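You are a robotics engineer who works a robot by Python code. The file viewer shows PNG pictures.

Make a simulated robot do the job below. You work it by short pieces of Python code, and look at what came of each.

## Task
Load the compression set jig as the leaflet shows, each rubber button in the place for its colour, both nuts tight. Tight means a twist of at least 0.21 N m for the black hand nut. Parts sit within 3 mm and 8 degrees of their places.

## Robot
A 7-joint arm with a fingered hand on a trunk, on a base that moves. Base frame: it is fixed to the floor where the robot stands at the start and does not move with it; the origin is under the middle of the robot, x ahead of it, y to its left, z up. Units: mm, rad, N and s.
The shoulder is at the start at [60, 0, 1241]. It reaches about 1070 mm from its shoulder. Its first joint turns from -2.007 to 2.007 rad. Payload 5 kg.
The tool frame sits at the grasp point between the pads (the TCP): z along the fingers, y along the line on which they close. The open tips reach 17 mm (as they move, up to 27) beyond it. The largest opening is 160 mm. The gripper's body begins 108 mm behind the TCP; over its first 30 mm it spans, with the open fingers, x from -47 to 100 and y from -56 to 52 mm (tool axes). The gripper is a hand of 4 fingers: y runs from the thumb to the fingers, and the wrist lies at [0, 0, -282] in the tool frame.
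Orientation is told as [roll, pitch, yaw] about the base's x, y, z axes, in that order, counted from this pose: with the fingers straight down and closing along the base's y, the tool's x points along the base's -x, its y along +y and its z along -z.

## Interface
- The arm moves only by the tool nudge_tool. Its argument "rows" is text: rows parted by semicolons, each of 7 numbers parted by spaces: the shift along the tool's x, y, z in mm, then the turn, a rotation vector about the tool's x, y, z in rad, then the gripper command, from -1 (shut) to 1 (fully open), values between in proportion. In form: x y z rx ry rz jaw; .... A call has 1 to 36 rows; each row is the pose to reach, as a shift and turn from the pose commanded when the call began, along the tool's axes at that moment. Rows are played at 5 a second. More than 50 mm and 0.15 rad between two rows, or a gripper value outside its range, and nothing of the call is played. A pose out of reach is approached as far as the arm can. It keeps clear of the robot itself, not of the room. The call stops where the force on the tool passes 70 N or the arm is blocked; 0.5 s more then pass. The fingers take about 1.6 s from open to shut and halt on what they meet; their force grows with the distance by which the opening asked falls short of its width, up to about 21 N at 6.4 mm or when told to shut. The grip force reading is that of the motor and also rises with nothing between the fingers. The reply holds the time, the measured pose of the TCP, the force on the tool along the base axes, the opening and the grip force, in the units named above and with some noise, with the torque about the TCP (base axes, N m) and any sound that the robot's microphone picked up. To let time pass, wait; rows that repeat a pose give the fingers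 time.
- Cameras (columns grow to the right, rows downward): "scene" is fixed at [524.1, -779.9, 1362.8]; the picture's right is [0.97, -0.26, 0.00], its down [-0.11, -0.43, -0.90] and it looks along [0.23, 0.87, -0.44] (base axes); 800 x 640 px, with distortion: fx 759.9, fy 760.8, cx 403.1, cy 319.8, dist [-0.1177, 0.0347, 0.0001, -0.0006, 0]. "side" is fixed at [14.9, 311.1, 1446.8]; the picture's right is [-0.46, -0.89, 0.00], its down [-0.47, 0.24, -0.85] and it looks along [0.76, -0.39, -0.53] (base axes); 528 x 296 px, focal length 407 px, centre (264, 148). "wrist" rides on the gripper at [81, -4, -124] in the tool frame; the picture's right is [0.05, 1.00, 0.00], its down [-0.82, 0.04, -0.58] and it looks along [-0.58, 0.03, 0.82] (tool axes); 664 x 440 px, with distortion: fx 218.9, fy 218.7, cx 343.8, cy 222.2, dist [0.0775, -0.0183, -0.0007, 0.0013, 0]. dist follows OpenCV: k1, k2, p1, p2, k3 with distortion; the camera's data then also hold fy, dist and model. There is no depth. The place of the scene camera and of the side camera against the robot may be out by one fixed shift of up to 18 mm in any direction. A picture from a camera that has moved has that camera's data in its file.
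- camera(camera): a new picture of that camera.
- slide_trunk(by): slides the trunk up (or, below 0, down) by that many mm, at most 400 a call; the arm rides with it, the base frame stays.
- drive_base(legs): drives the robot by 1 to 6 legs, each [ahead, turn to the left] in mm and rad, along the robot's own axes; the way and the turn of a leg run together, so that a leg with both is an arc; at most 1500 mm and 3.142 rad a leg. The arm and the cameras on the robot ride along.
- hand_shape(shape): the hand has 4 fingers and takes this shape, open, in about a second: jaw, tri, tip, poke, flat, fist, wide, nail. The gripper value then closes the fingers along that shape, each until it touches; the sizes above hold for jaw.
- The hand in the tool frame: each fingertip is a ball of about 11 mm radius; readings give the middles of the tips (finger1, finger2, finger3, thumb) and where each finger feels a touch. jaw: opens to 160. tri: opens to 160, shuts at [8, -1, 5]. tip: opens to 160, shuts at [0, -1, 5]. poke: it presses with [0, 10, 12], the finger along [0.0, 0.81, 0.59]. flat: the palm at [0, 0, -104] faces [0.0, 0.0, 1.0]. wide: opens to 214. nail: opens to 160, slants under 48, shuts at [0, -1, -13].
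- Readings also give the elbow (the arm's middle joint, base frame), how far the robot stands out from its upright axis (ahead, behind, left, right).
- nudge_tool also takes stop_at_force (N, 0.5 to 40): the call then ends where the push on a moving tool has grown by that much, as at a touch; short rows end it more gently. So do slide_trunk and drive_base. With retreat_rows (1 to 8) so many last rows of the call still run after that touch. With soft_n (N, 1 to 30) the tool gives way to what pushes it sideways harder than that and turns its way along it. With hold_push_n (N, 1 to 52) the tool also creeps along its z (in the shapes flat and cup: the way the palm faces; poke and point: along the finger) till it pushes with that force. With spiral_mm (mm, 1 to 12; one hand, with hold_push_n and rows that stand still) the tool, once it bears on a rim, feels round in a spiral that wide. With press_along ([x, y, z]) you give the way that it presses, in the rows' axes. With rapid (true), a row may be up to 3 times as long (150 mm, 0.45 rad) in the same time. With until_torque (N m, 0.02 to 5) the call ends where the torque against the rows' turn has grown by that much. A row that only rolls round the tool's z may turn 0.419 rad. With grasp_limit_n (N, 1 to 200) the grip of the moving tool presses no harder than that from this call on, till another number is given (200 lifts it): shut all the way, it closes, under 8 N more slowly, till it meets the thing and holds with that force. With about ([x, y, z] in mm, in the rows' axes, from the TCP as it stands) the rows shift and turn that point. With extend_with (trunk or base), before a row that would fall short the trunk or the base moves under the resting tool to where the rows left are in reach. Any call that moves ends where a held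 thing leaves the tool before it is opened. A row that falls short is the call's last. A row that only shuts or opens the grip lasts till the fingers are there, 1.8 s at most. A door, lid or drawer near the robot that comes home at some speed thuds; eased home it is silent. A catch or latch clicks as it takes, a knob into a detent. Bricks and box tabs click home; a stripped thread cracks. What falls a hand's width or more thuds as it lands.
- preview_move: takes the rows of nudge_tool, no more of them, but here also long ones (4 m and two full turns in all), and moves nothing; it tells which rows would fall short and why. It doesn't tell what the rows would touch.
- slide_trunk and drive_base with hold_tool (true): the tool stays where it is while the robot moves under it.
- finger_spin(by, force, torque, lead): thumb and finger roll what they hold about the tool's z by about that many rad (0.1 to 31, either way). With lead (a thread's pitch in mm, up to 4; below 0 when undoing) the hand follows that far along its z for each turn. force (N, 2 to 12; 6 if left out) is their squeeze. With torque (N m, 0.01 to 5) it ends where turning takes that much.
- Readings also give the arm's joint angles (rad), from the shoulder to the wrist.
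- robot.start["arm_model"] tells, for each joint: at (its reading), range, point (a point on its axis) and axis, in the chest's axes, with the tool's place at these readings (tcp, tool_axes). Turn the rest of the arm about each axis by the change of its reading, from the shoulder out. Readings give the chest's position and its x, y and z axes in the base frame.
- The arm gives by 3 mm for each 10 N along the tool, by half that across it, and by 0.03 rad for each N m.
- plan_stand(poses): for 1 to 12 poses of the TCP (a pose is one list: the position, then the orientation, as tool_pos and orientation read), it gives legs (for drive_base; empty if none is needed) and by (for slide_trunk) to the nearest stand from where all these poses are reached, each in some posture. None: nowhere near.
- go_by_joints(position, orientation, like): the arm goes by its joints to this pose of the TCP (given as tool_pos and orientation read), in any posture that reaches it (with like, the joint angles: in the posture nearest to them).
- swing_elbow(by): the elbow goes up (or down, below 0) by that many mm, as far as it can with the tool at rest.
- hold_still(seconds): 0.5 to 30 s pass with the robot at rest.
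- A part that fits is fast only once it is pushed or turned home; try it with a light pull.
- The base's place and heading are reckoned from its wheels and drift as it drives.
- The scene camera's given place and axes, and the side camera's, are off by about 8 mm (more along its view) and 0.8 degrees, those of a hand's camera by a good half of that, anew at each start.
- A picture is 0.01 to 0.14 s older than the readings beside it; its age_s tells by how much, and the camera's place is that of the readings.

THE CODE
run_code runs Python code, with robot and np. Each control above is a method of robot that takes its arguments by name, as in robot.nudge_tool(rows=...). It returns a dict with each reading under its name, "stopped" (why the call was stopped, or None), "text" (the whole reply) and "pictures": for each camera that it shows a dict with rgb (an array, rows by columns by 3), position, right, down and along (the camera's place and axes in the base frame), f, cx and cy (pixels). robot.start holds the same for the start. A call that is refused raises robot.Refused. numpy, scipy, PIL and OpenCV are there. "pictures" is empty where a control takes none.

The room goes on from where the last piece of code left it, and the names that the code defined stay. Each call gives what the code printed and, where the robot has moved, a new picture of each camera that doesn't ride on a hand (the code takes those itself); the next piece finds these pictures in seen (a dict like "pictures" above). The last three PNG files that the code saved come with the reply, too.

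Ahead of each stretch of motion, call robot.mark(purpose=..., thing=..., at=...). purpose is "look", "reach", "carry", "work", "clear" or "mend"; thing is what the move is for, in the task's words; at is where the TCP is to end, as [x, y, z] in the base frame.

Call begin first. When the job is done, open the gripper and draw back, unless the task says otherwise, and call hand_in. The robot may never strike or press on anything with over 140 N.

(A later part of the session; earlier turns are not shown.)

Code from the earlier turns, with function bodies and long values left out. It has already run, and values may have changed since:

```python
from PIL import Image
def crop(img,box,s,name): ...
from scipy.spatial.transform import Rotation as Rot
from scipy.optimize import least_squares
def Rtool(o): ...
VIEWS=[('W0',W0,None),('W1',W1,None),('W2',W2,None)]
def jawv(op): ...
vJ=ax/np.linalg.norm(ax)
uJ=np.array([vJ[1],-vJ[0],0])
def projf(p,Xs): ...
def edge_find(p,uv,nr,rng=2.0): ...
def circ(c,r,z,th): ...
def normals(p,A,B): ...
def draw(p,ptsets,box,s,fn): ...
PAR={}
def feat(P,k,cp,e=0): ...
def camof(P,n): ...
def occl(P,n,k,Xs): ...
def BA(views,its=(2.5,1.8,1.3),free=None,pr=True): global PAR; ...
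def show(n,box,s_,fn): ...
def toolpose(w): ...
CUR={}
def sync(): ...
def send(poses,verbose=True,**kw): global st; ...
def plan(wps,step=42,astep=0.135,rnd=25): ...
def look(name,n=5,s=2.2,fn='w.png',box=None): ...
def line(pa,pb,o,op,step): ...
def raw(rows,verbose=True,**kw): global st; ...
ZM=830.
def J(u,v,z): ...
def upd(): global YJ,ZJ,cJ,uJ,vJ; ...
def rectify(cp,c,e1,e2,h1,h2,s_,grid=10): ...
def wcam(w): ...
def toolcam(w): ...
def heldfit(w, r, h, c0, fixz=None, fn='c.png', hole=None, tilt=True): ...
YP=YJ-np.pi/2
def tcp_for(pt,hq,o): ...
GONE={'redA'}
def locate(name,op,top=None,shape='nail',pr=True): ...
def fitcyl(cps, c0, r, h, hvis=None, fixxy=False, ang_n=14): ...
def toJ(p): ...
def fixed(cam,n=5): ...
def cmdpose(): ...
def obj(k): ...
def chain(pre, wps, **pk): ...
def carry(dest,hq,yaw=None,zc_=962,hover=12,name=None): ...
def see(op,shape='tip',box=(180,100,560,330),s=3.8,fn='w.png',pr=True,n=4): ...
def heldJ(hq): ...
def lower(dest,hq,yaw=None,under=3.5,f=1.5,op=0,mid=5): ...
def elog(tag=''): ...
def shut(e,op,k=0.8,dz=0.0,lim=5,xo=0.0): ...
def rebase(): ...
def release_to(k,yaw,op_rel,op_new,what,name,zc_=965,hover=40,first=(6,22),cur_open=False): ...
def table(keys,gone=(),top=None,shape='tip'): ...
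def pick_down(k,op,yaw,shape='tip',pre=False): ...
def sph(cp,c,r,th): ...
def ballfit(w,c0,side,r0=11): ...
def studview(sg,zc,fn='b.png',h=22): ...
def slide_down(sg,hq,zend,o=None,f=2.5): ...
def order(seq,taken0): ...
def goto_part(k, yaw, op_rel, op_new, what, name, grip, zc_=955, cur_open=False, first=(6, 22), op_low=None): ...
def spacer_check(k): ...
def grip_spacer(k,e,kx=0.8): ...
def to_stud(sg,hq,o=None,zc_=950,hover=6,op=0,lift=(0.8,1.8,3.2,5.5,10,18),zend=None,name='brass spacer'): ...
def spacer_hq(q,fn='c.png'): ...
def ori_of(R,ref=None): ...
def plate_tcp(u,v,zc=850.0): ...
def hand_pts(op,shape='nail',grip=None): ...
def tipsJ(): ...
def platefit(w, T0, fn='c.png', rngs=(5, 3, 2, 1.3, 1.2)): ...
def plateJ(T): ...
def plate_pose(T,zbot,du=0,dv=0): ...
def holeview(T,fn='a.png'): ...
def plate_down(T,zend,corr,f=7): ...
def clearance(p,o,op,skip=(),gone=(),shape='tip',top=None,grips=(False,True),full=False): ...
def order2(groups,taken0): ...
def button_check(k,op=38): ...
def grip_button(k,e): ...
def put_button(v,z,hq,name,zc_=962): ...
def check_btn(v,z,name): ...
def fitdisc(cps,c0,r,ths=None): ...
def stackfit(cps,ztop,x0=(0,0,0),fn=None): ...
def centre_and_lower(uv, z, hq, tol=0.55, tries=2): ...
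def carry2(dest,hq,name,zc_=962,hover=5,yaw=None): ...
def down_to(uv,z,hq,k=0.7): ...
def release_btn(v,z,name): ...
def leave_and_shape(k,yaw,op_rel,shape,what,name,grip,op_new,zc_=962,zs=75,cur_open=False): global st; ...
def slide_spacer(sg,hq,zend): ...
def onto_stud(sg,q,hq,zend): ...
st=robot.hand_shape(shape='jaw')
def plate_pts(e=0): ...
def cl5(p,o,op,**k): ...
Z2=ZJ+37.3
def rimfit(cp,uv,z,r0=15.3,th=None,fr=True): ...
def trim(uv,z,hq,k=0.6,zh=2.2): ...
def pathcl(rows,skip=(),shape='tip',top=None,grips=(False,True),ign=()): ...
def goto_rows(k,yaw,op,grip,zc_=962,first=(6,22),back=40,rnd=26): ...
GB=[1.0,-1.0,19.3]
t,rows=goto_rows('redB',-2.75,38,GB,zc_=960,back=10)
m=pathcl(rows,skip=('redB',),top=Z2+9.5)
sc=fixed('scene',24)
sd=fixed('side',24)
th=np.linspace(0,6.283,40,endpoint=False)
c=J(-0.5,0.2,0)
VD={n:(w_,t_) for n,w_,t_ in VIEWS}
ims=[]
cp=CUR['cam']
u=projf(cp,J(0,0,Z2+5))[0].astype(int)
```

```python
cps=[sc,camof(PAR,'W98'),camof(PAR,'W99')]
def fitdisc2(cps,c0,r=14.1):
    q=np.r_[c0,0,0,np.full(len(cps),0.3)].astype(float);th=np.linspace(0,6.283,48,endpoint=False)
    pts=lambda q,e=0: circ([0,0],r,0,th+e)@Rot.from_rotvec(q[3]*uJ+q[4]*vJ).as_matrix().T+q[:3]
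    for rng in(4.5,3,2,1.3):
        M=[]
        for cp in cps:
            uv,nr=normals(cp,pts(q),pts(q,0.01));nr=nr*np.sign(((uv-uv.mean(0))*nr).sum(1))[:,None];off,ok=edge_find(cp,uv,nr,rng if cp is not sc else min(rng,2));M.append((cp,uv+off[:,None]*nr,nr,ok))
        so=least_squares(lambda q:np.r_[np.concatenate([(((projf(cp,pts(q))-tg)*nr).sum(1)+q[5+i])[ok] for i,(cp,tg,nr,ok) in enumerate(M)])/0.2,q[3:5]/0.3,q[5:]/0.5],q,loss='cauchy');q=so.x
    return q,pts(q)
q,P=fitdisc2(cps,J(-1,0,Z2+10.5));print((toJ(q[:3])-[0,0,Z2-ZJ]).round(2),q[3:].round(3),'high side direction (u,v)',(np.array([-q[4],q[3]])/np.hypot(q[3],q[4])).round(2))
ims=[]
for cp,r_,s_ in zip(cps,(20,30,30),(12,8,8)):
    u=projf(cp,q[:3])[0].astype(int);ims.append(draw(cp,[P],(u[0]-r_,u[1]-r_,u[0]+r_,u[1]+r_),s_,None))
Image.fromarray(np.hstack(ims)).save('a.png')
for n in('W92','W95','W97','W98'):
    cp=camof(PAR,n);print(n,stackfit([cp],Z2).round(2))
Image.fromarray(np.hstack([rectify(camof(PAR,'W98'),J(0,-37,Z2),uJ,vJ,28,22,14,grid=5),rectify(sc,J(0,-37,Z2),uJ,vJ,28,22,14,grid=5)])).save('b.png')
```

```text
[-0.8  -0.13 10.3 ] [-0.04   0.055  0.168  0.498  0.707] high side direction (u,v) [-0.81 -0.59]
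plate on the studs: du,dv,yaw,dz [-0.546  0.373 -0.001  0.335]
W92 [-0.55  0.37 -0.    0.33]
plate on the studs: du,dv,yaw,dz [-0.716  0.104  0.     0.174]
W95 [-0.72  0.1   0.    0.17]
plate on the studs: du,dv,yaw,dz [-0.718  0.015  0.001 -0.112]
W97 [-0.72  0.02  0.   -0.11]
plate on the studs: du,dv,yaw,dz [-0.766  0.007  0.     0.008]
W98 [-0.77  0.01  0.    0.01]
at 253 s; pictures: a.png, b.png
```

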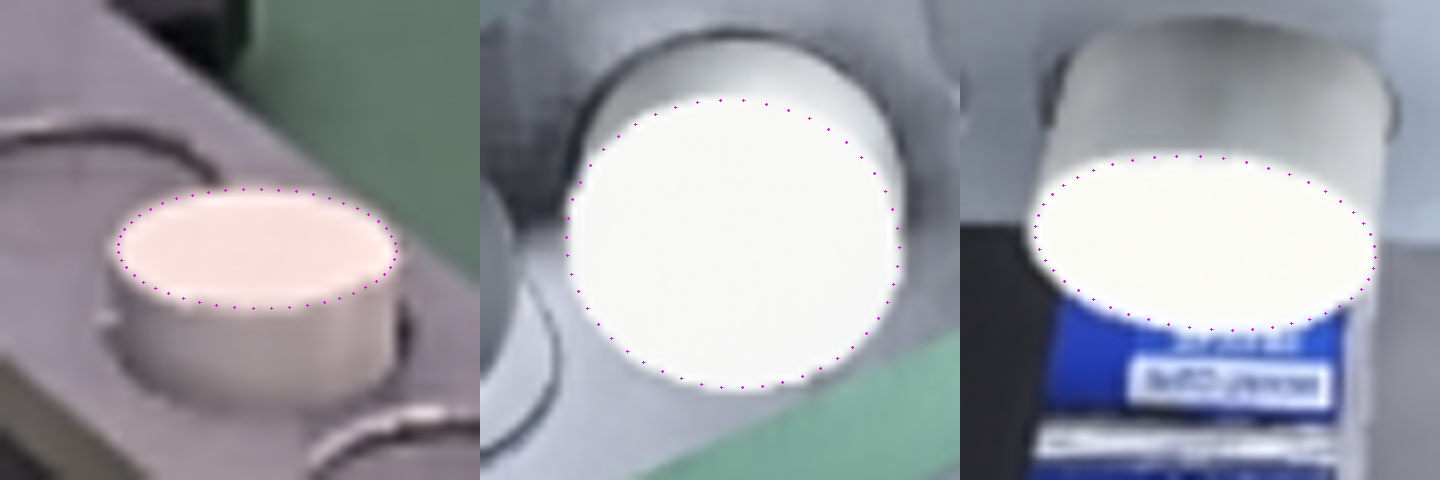

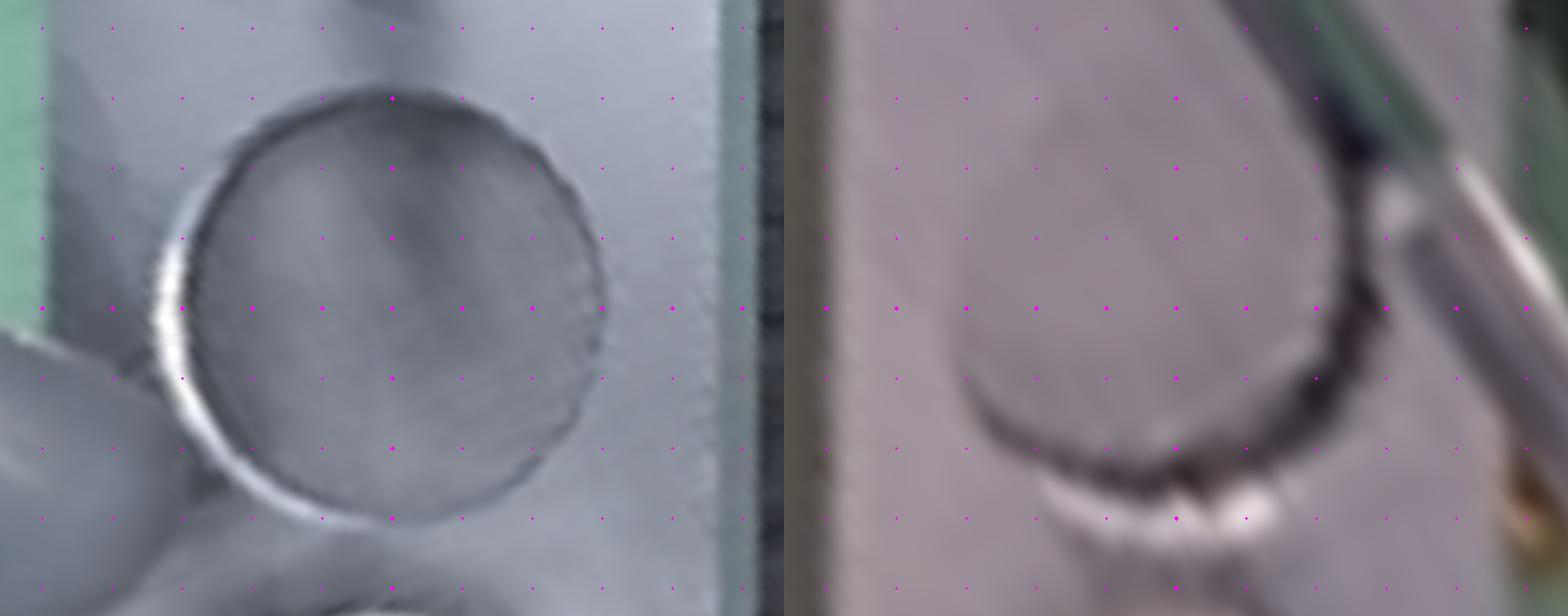

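```python
raw('1.2 0.8 -0.5 0 0 0 %.4f;1.5 1.0 -0.3 0 0 0 -1'%jawv(38),grasp_limit_n=5);GONE.add('redB')
w=see(25,box=(240,150,460,290),s=5,fn='a.png');q=heldfit(w,14.1,12.2,[1.5,-0.8,CUR['p'][2]-ZM-12.2],fn=None,tilt=False,fixz=0.05);print(q);hq=q[0][:3]+[0,0,12.2]
def carry_rows(dest,hq,zc_=962,hover=5,yaw=None,f0=0.15,fwd=25):
    yaw=YP if yaw is None else yaw
    rebase();t=tcp_for(dest,hq,yaw);p=CUR['p'].copy();o=CUR['o'].copy();o2=np.array([0,0,yaw])
    dirv=np.r_[(t-p)[:2],0];L=np.linalg.norm(dirv);dirv/=L
    pre=[(p+[0,0,6],o,0),(p+[0,0,18],o,0)]
    rows=chain(pre,[(np.r_[(p+dirv*min(fwd,L/4))[:2],zc_],o+(o2-o)*f0,0),(np.r_[t[:2],zc_+2],yaw,0),(t+[0,0,hover+16],yaw,0)],rnd=22)
    return t,rows+[(t+[0,0,hover+z],o2,0) for z in(10,5.5,2.5,0.8,0)]
t,rows=carry_rows(J(-0.7,-37,Z2),hq,zc_=962,f0=0.2,fwd=10);m=pathcl(rows,top=Z2)
if st['opening']>22 and m>1:
    robot.mark(purpose='carry',thing='red rubber button',at=t.round(1).tolist());send(rows)
    w=see(25,fn='w.png');print('hover',heldJ(hq).round(2),'in hand',heldfit(w,14.1,12.2,[hq[0],hq[1],hq[2]-12.2],fn=None,tilt=False,fixz=0.05)[0][:3]);elog();stackfit([CUR['cam']],Z2)
```

```text
t 254.3 pos [792.0, 14.9, 850.6] ori [-0.004, -0.001, -2.751] F [-0.6, 2.6, 2.1] T [0.11, -0.01, -0.01] open 20.7 ff 3.7 stop None
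   tips [[30.7, 123.7, -15.3], [0.4, 23.5, 7.3], [-30.1, 124.5, -14.9], [0.2, -25.9, 4.6]]
   > touch: [-, [2.5, 14.0, 8.0], -, [0.4, -22.3, 14.3]]
   > joints allow a turn about the tool's z of: [3.491, -4.712]
   cam pose [792.   15.4 851. ] [-0.002 -0.    -2.751]
W100 seen [790.79  14.39 850.64] [-0.002 -0.001 -2.751] minus reported [-1.18 -1.02 -0.31]
(array([ 2.514, -0.444,  8.41 ,  0.   , -0.001]), np.float64(0.1593565568084696), np.int64(44))
0:rail-1 10 | 1:rail-1 16 | 2:rail-1 33 | 3:stack 55 | 4:stack 65 | 5:stack 64 | 6:stack 60 | 7:stack 57 | 8:stud-1 53 | 9:stud-1 46 | 10:stud-1 41 | 11:stud-1 37 | 12:stud-1 34 | 13:stud-1 24 | 14:stud-1 21 | 15:stack 19 | 16:stack 14 | 17:stack 11 | 18:stack 9 | 19:stack 9
at 254 s; pictures: scene, side, a.png
```

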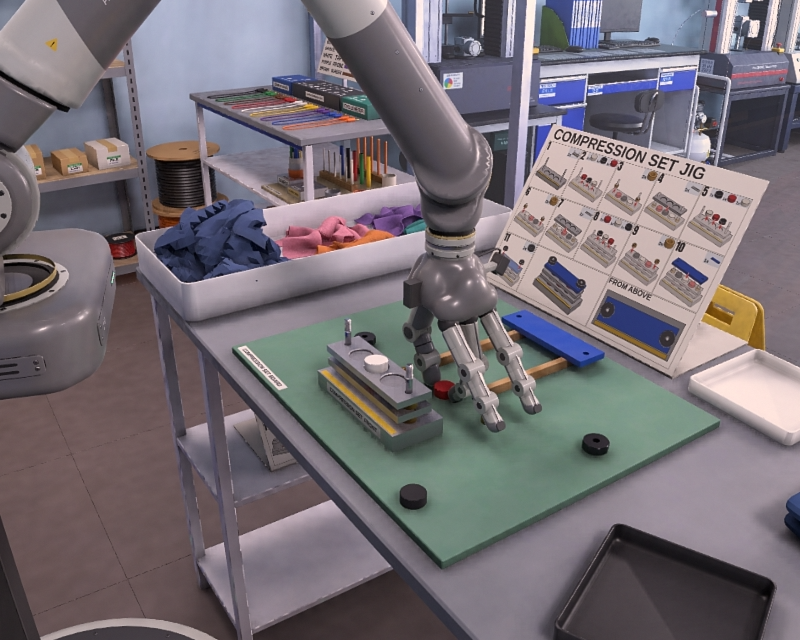

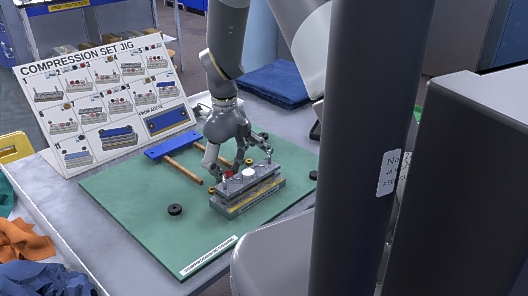

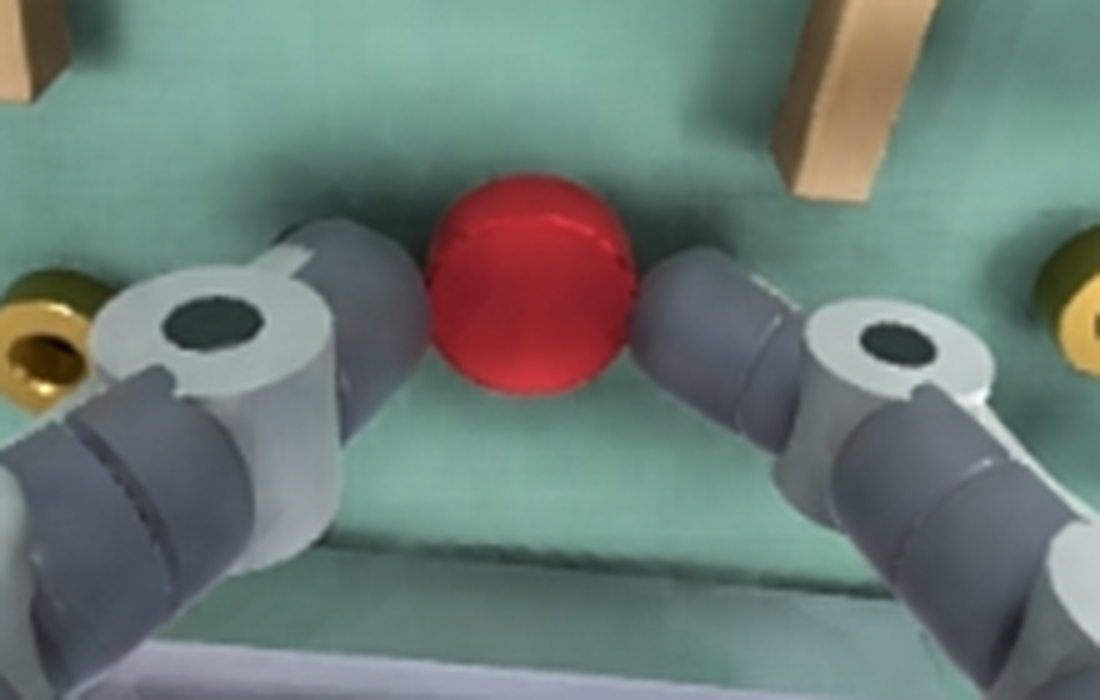

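```python
robot.mark(purpose='carry',thing='red rubber button',at=t.round(1).tolist());send(rows)
w=see(25,fn='w.png');q=heldfit(w,14.1,12.2,[hq[0],hq[1],hq[2]-12.2],fn=None,tilt=False,fixz=0.05)[0];print('hover',heldJ(hq).round(2),'in hand',q[:3]);elog();stackfit([CUR['cam']],Z2)
```

```text
t 258.4 pos [710.3, -36.5, 918.4] ori [0.0, -0.002, -1.255] F [0.5, 0.2, 0.4] T [-0.01, 0.07, 0.01] open 22.8 ff 4.9 stop None
   tips [[30.1, 99.7, 1.9], [0.4, 23.5, 7.3], [-29.9, 100.0, 2.8], [-0.4, -25.0, 4.4]]
   > touch: [-, [1.6, 15.1, 7.3], -, [0.7, -15.6, 8.0]]
   > joints allow a turn about the tool's z of: [5.411, -3.142]
   cam pose [710.7 -37.5 917.4] [ 0.    -0.002 -1.254] err [-0.6 -1.1 -0.6]
W101 seen [710.05 -37.12 917.91] [-0.    -0.003 -1.253] minus reported [-0.61  0.39  0.49]
hover [ -2.09 -37.37  42.21] in hand [ 2.012 -0.174  8.391]
 cmd [712.4 -36.1 919.8] seen-cmd [-2.35 -1.02 -1.93] [-0.003 -0.001 -0.005] tool_pos-cmd [-2.1 -0.4 -1.4]
plate on the studs: du,dv,yaw,dz [-0.423 -0.507 -0.001 -0.192]
at 258 s; pictures: scene, side, w.png
```

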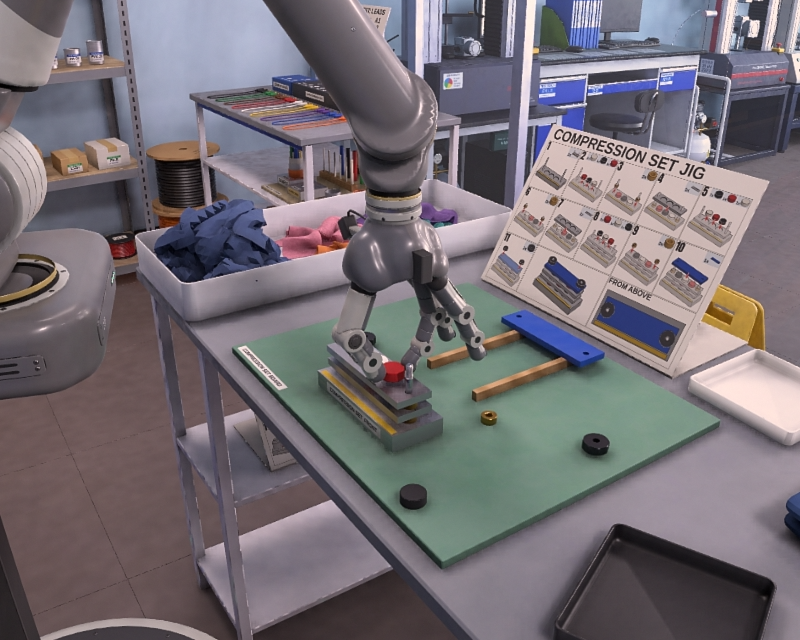

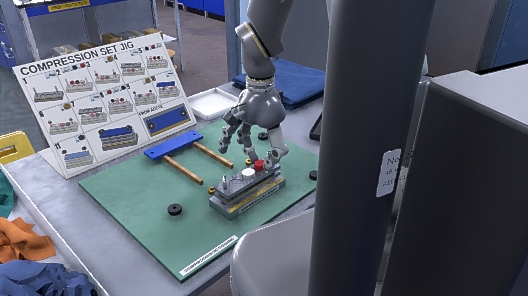

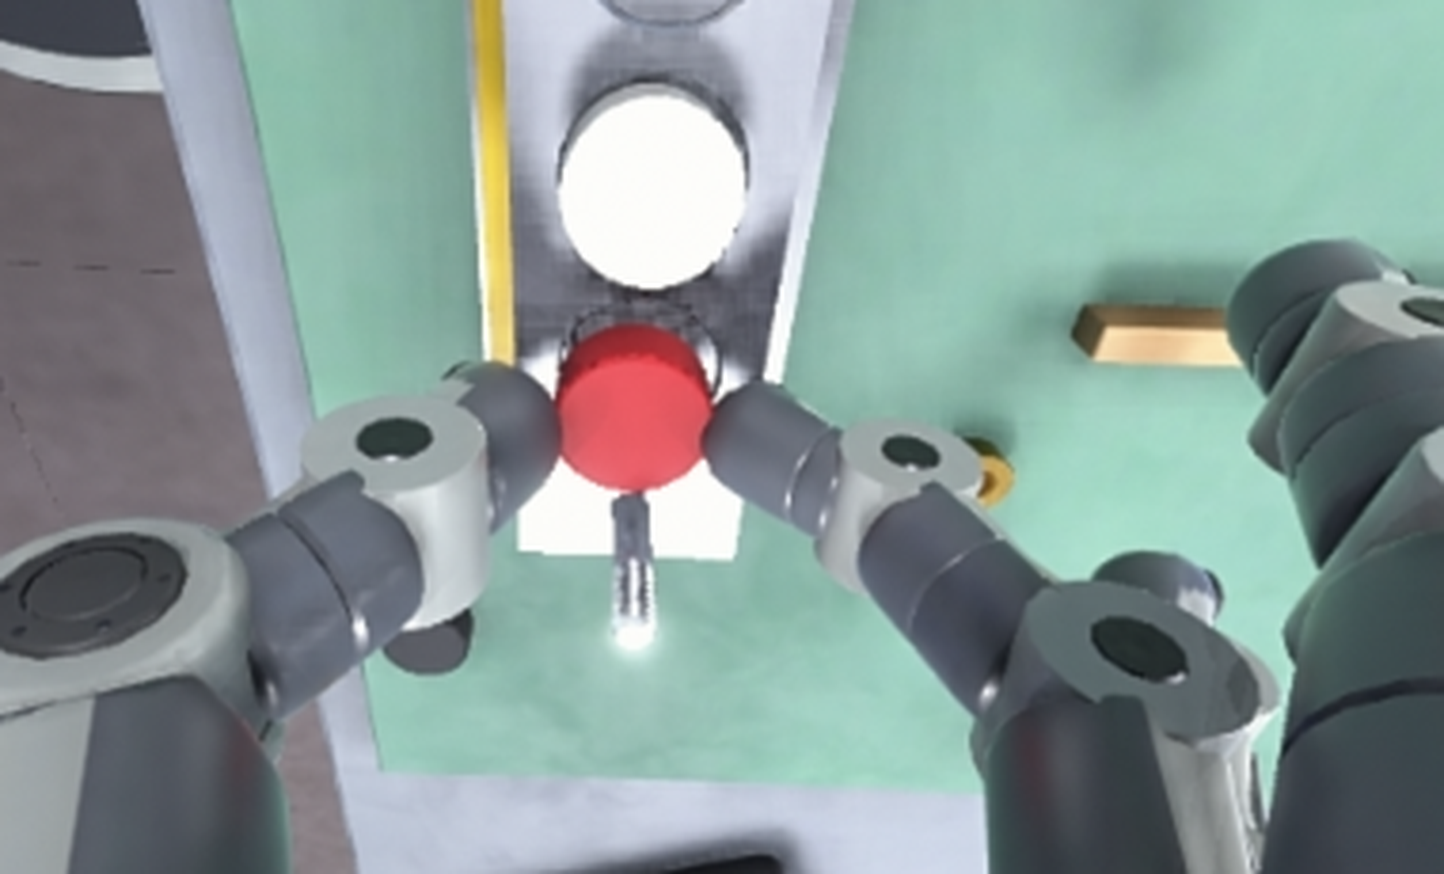

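```python
hq=q[:3]+[0,0,12.2]
er=trim((-0.55,-37.1),Z2,hq,k=0.6,zh=2.5)
if np.hypot(*er)<1.3: er=down_to((-0.55,-37.1),Z2,hq,k=0.6)
```

```text
trimmed to [ -1.05 -36.75  40.35] wanted (-0.55, -37.1)
True [0.0, 0.1, -0.6] at touch [  0.54 -37.45  36.98] wanted (-0.55, -37.1) 37.3
in hand [ 2.108 -0.151  8.375]
at 261 s; pictures: scene, side, w.png
```

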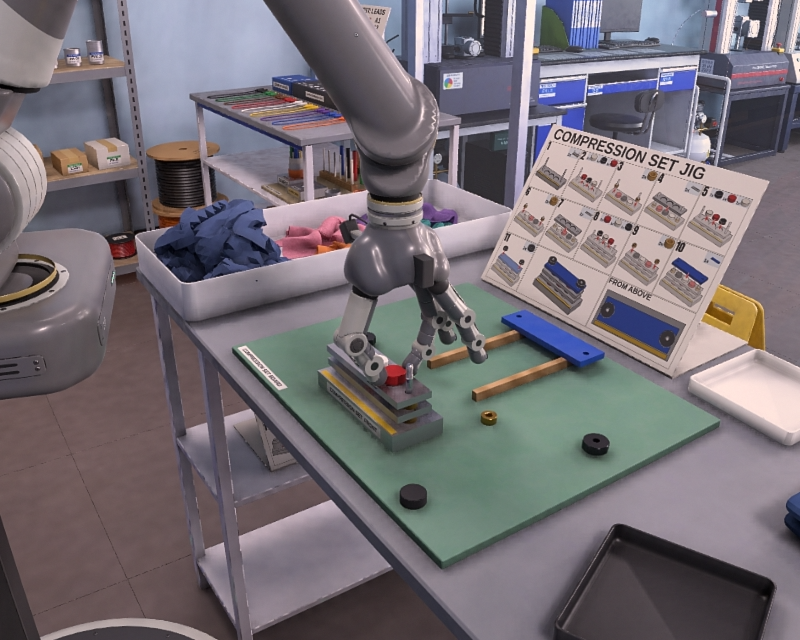

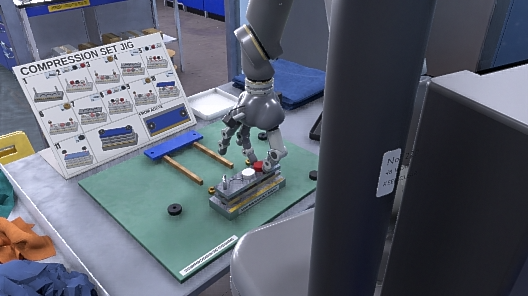

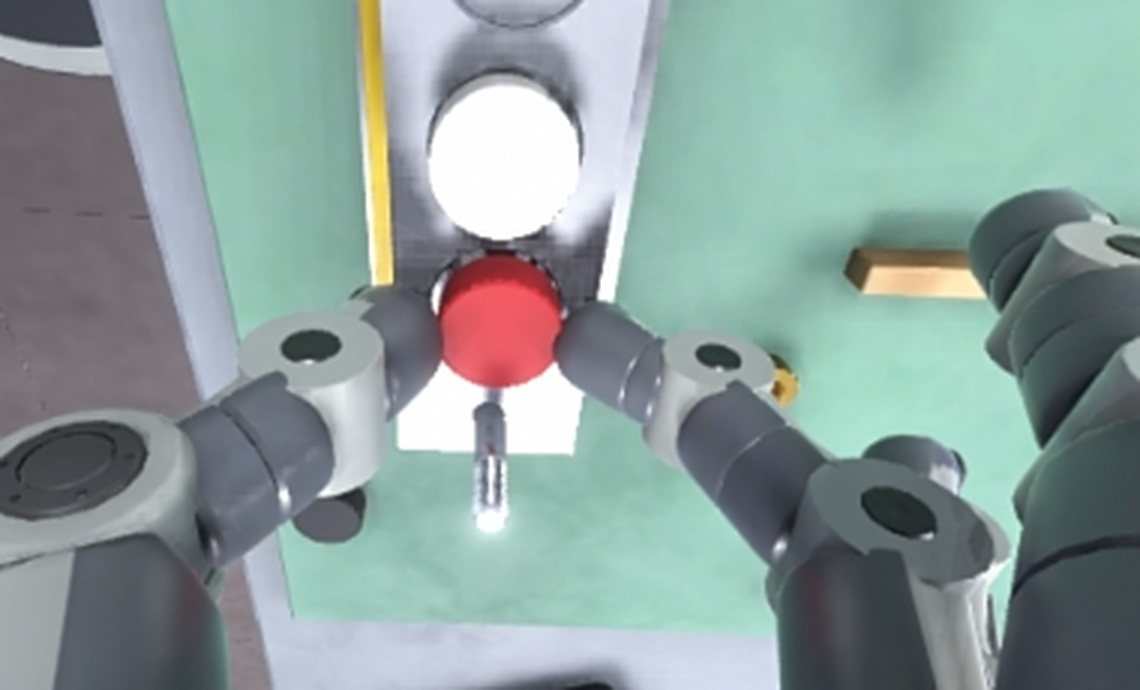

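```python
raw('0.1 -0.5 -0.1 0 0 0 -1;0.15 -0.75 0.3 0 0 0 -1;0.15 -0.75 1.2 0 0 0 -1;0.15 -0.75 2.1 0 0 0 -1;0.15 -0.75 3 0 0 0 -1',stop_at_force=2.5,verbose=False)
w=see(25,box=(270,110,420,270),s=7);q=heldfit(w,14.1,12.2,[hq[0],hq[1],hq[2]-12.2],fn=None,tilt=False,fixz=0.05)[0];print(q);print(heldJ(q[:3]+[0,0,12.2]).round(2),st['ft_force'],st['touch'],st['stopped']);stackfit([CUR['cam']],Z2)
```

```text
W104 seen [711.36 -35.46 912.58] [ 0.002 -0.003 -1.253] minus reported [ 0.53 -0.94  0.72]
[ 2.118 -0.121  8.382  0.     0.   ]
[  0.05 -36.61  36.91] [1.3, -0.4, 1.0] [None, [0.7, 14.6, 9.5], None, [1.0, -14.8, 7.6]] stopped in row 5: the force on the tool changed by as much as was asked; the commanded pose now lies on the row's line, as far along as the tool got
plate on the studs: du,dv,yaw,dz [-0.442 -0.428 -0.001 -0.235]
at 262 s; pictures: scene, side, w.png
```

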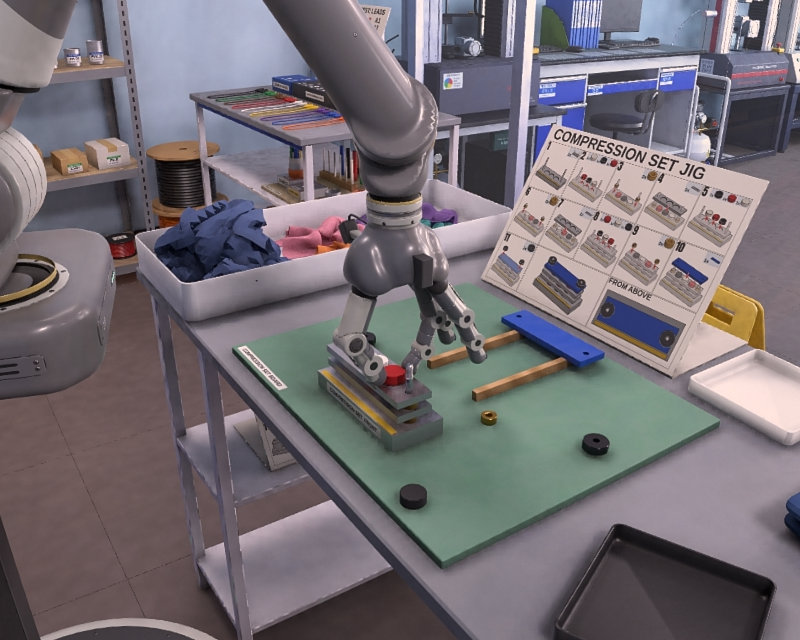

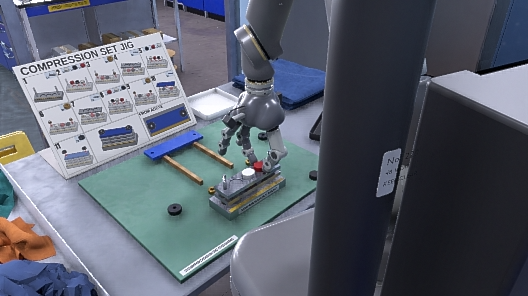

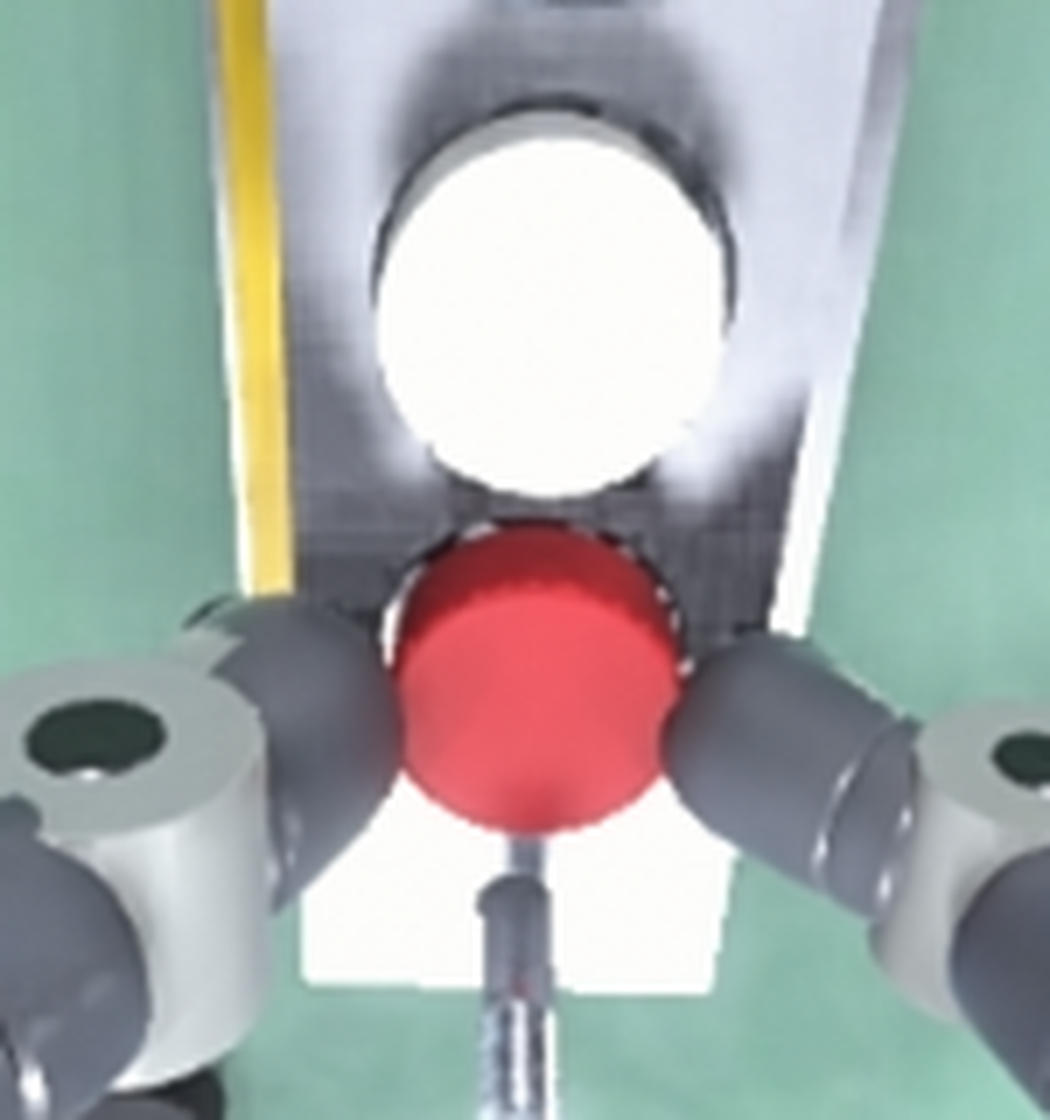

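```python
def release_btn(v,z,name,sh=(0,0)):
    robot.mark(purpose='clear',thing=name,at=np.r_[CUR['p'][:2],CUR['p'][2]].round(1).tolist())
    s_='%.2f %.2f 0 0 0 0 '%tuple(sh)
    raw(s_+'-1;'+s_+'%.4f'%jawv(38),verbose=False,grasp_limit_n=1.5)
    w=see(38,box=(270,110,420,270),s=7,fn='a.png',pr=False)
    sc=fixed('scene',12);q,P=fitdisc2([sc,CUR['cam'],fixed('side',12)],J(-0.5,v,z+9.6));print((toJ(q[:3])-[0,v,z-ZJ]).round(2),q[3:].round(3))
    u=projf(sc,J(0,v,z+5))[0].astype(int);th=np.linspace(0,6.283,40,endpoint=False)
    draw(sc,[circ(q[:3],14.1,z+9.4,th)],(u[0]-40,u[1]-30,u[0]+40,u[1]+30),12,'b.png')
release_btn(-37.1,Z2,'red rubber button',sh=(-0.3,-0.3))
```

```text
[-0.16  0.82  9.09] [ 0.015  0.005  0.013  0.142 -0.108]
at 264 s; pictures: scene, side, a.png, b.png
```

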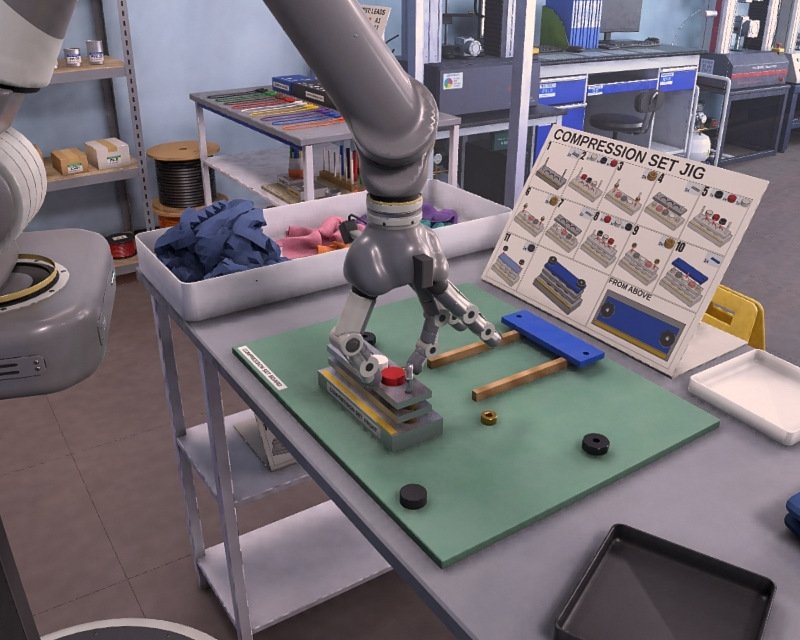

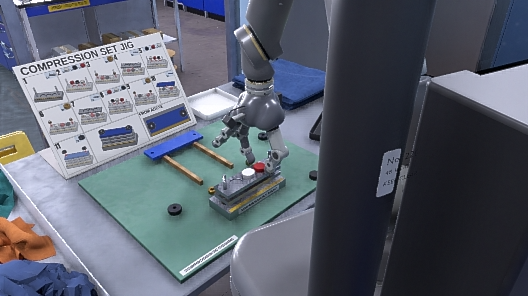

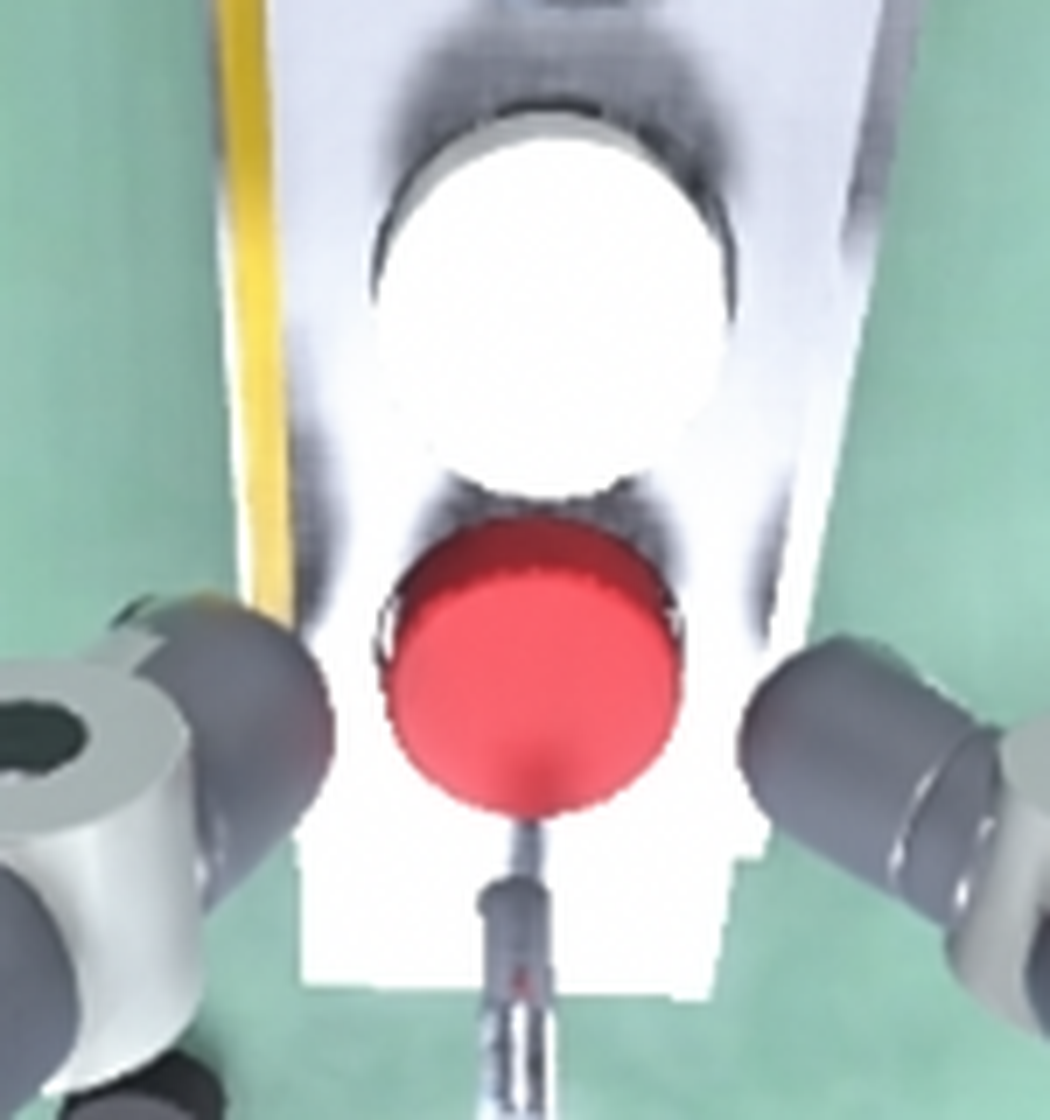

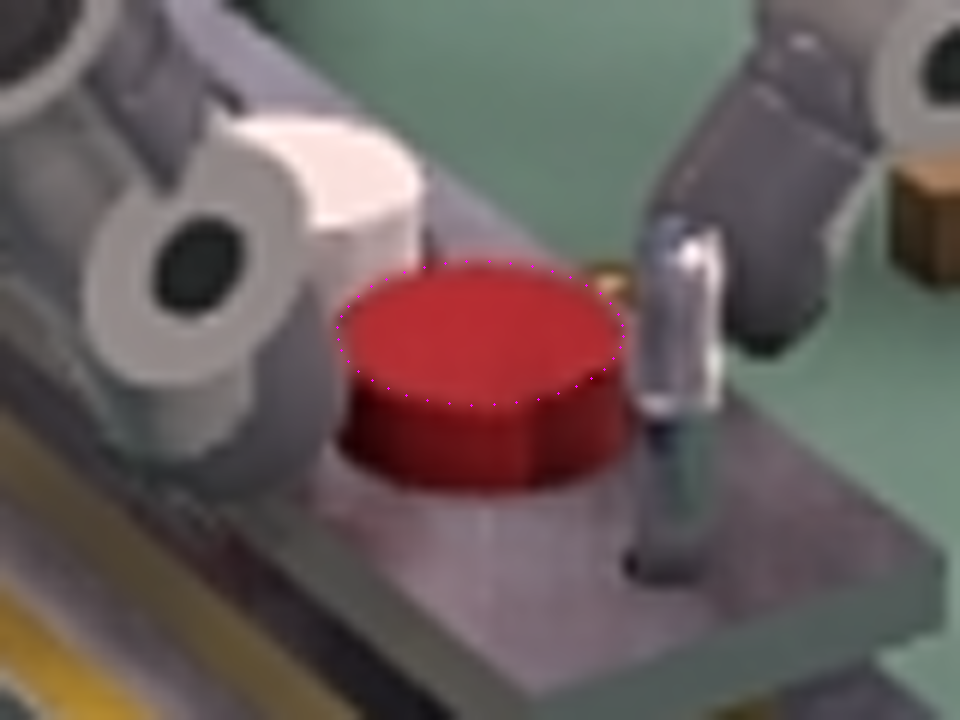

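```python
d=0.81*uJ+0.59*vJ
thc=CUR['p']+CUR['R']@np.array([2.0,-31.8,4.3]);print(toJ(thc).round(1),st['fingertips'][3])
wc=J(-0.9,-0.25,thc[2]);sh=wc-25.2*d-thc
p=CUR['p'].copy();o=CUR['o'].copy();up=np.array([0,0,0.6])
robot.mark(purpose='mend',thing='white rubber button',at=(p+sh+1.2*d).round(1).tolist())
a=p+sh-4*d+up
send([(p+0.25*(a-p)+up,o,38),(p+0.65*(a-p)+up*0.5,o,38),(a,o,38)]+[(p+sh+up+k*d,o,38) for k in(-2.2,-0.9,0.2,0.9,1.3)],stop_at_force=3)
w=see(38,box=(270,140,420,290),s=7,fn='a.png');print(toJ(CUR['p']+CUR['R']@np.array([2.0,-31.8,4.3])).round(1),toJ(wc-25.2*d).round(1))
sc=fixed('scene',12);q,P=fitdisc2([sc,CUR['cam'],fixed('side',12)],J(-0.5,0,Z2+9.6));print((toJ(q[:3])-[0,0,Z2-ZJ]).round(2),q[3:].round(3))
u=projf(sc,J(0,0,Z2+5))[0].astype(int);draw(sc,[circ(q[:3],14.1,Z2+9.4,th)],(u[0]-40,u[1]-30,u[0]+40,u[1]+30),12,'b.png');
```

```text
[-31.6 -36.6  52.7] [0.4, -31.1, 4.2]
t 265.7 pos [715.7, -11.2, 914.8] ori [0.0, -0.002, -1.253] F [0.0, -0.4, 0.5] T [0.0, 0.03, -0.03] open 38.7 ff 0.1 stop None
   tips [[30.0, 124.1, -14.5], [-0.4, 29.7, 6.1], [-29.1, 124.7, -15.1], [0.4, -31.1, 4.2]]
   > joints allow a turn about the tool's z of: [5.411, -3.142]
   cam pose [714.8 -10.7 912.7] [ 0.    -0.003 -1.252] err [-0.4  0.1 -0. ]
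W106 seen [714.75 -11.65 913.65] [ 0.001 -0.004 -1.251] minus reported [-0.01 -0.99  0.96]
[-20.9 -15.1  54.2] [-21.3 -15.1  52.7]
[-0.67  0.45 10.14] [-0.065  0.053  0.201  0.457  0.171]
at 266 s; pictures: scene, side, a.png, b.png
```

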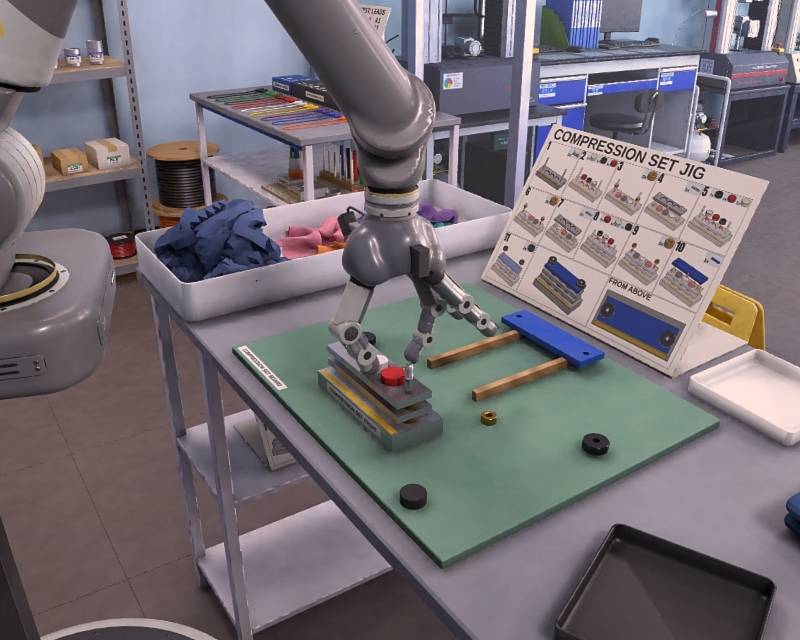

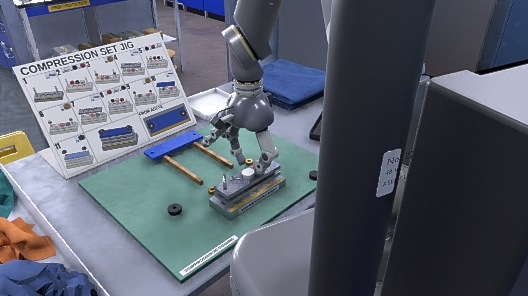

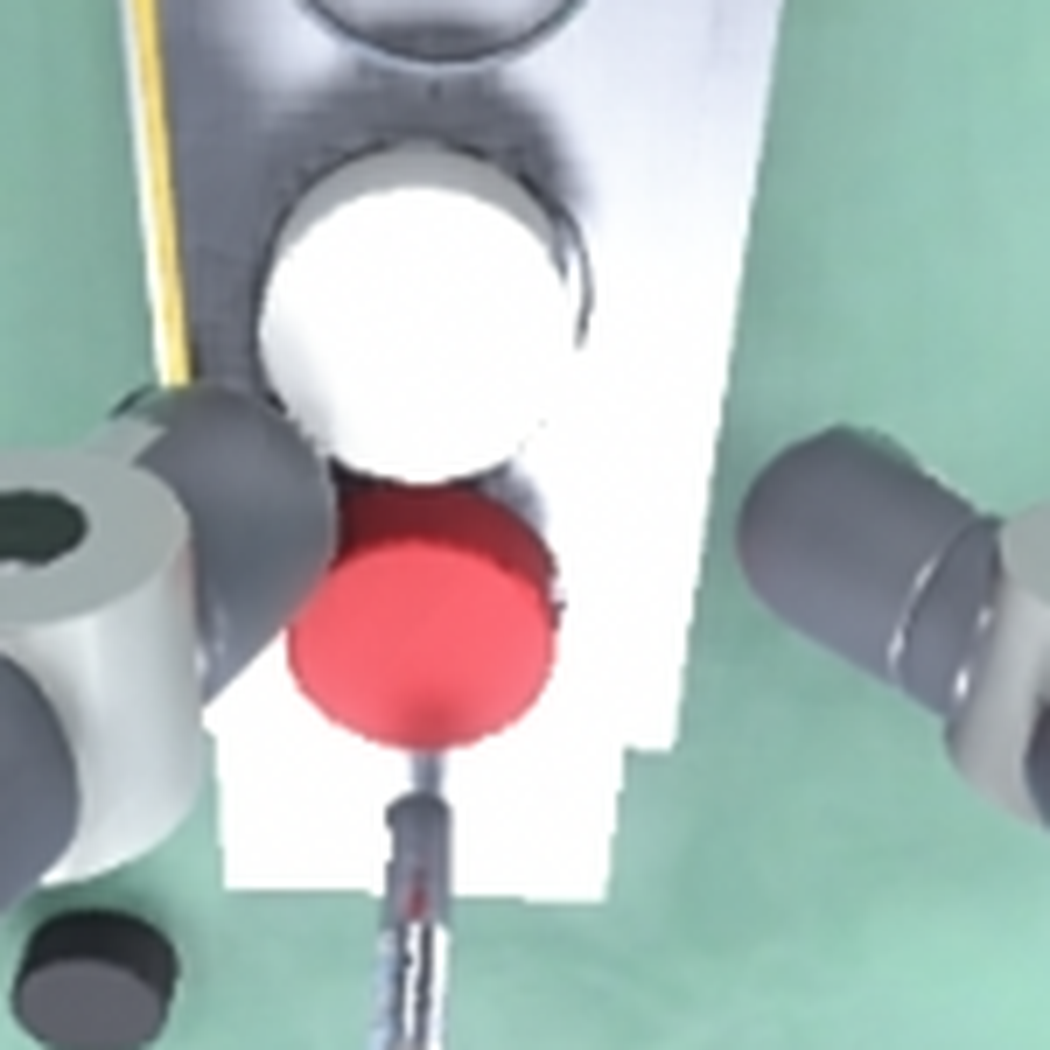

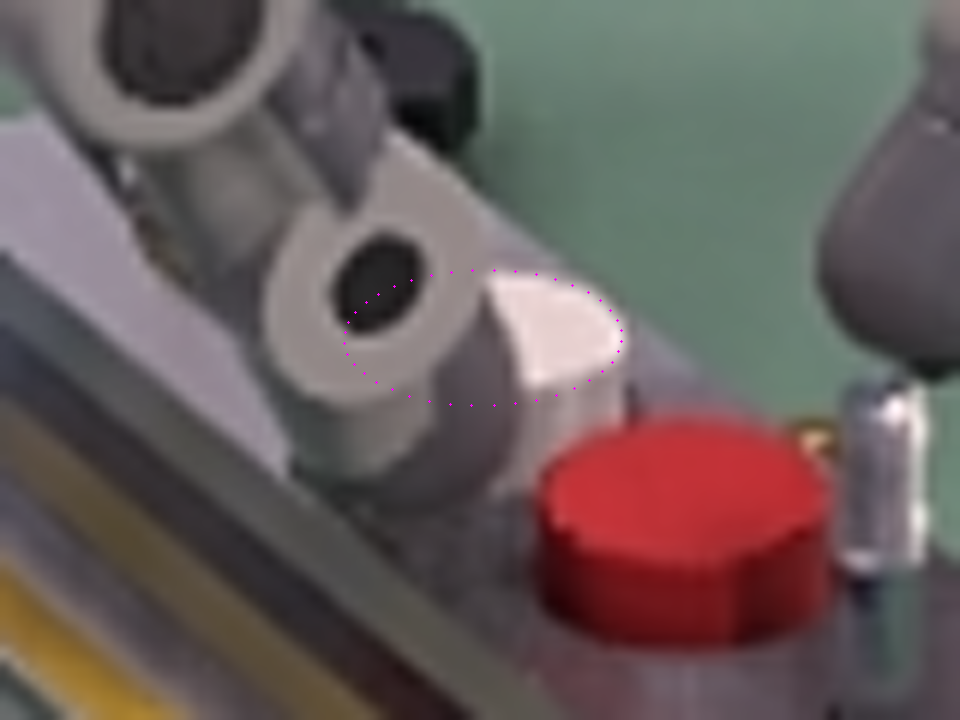

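```python
p=CUR['p'].copy();o=CUR['o'].copy();dn=np.array([0,0,-0.5])
send([(p+k*(d+dn),o,38) for k in(0.5,1.0,1.5,2.0)],stop_at_force=2)
w=see(38,box=(270,140,420,290),s=7,fn='a.png');print(toJ(CUR['p']+CUR['R']@np.array([2.0,-31.8,4.3])).round(1))
sc=fixed('scene',12);q,P=fitdisc2([sc,CUR['cam'],fixed('side',12)],J(-0.5,0,Z2+9.6));print((toJ(q[:3])-[0,0,Z2-ZJ]).round(2),q[3:].round(3))
u=projf(sc,J(0,0,Z2+5))[0].astype(int);draw(sc,[circ(q[:3],14.1,Z2+9.4,th)],(u[0]-40,u[1]-30,u[0]+40,u[1]+30),12,'b.png');
```

```text
t 266.8 pos [716.9, -8.7, 912.5] ori [0.0, -0.002, -1.253] F [-0.5, -0.1, -0.1] T [-0.01, -0.01, -0.01] open 38.7 ff 0.1 stop None
   tips [[30.0, 124.1, -14.5], [-0.4, 29.7, 6.1], [-29.1, 124.7, -15.1], [0.4, -31.1, 4.2]]
   > touch: [-, -, -, [5.8, -24.3, 9.9]]
   > joints allow a turn about the tool's z of: [5.411, -3.142]
   cam pose [716.5  -9.2 911.5] [ 0.001 -0.002 -1.252] err [ 0.6  0.8 -1.2]
W107 seen [715.21  -9.66 912.65] [ 0.001 -0.003 -1.252] minus reported [-1.28 -0.47  1.15]
[-19.8 -13.3  53.2]
[-0.48  0.94  9.18] [-0.019 -0.027 -0.012  0.485  0.002]
at 267 s; pictures: scene, side, a.png, b.png
```

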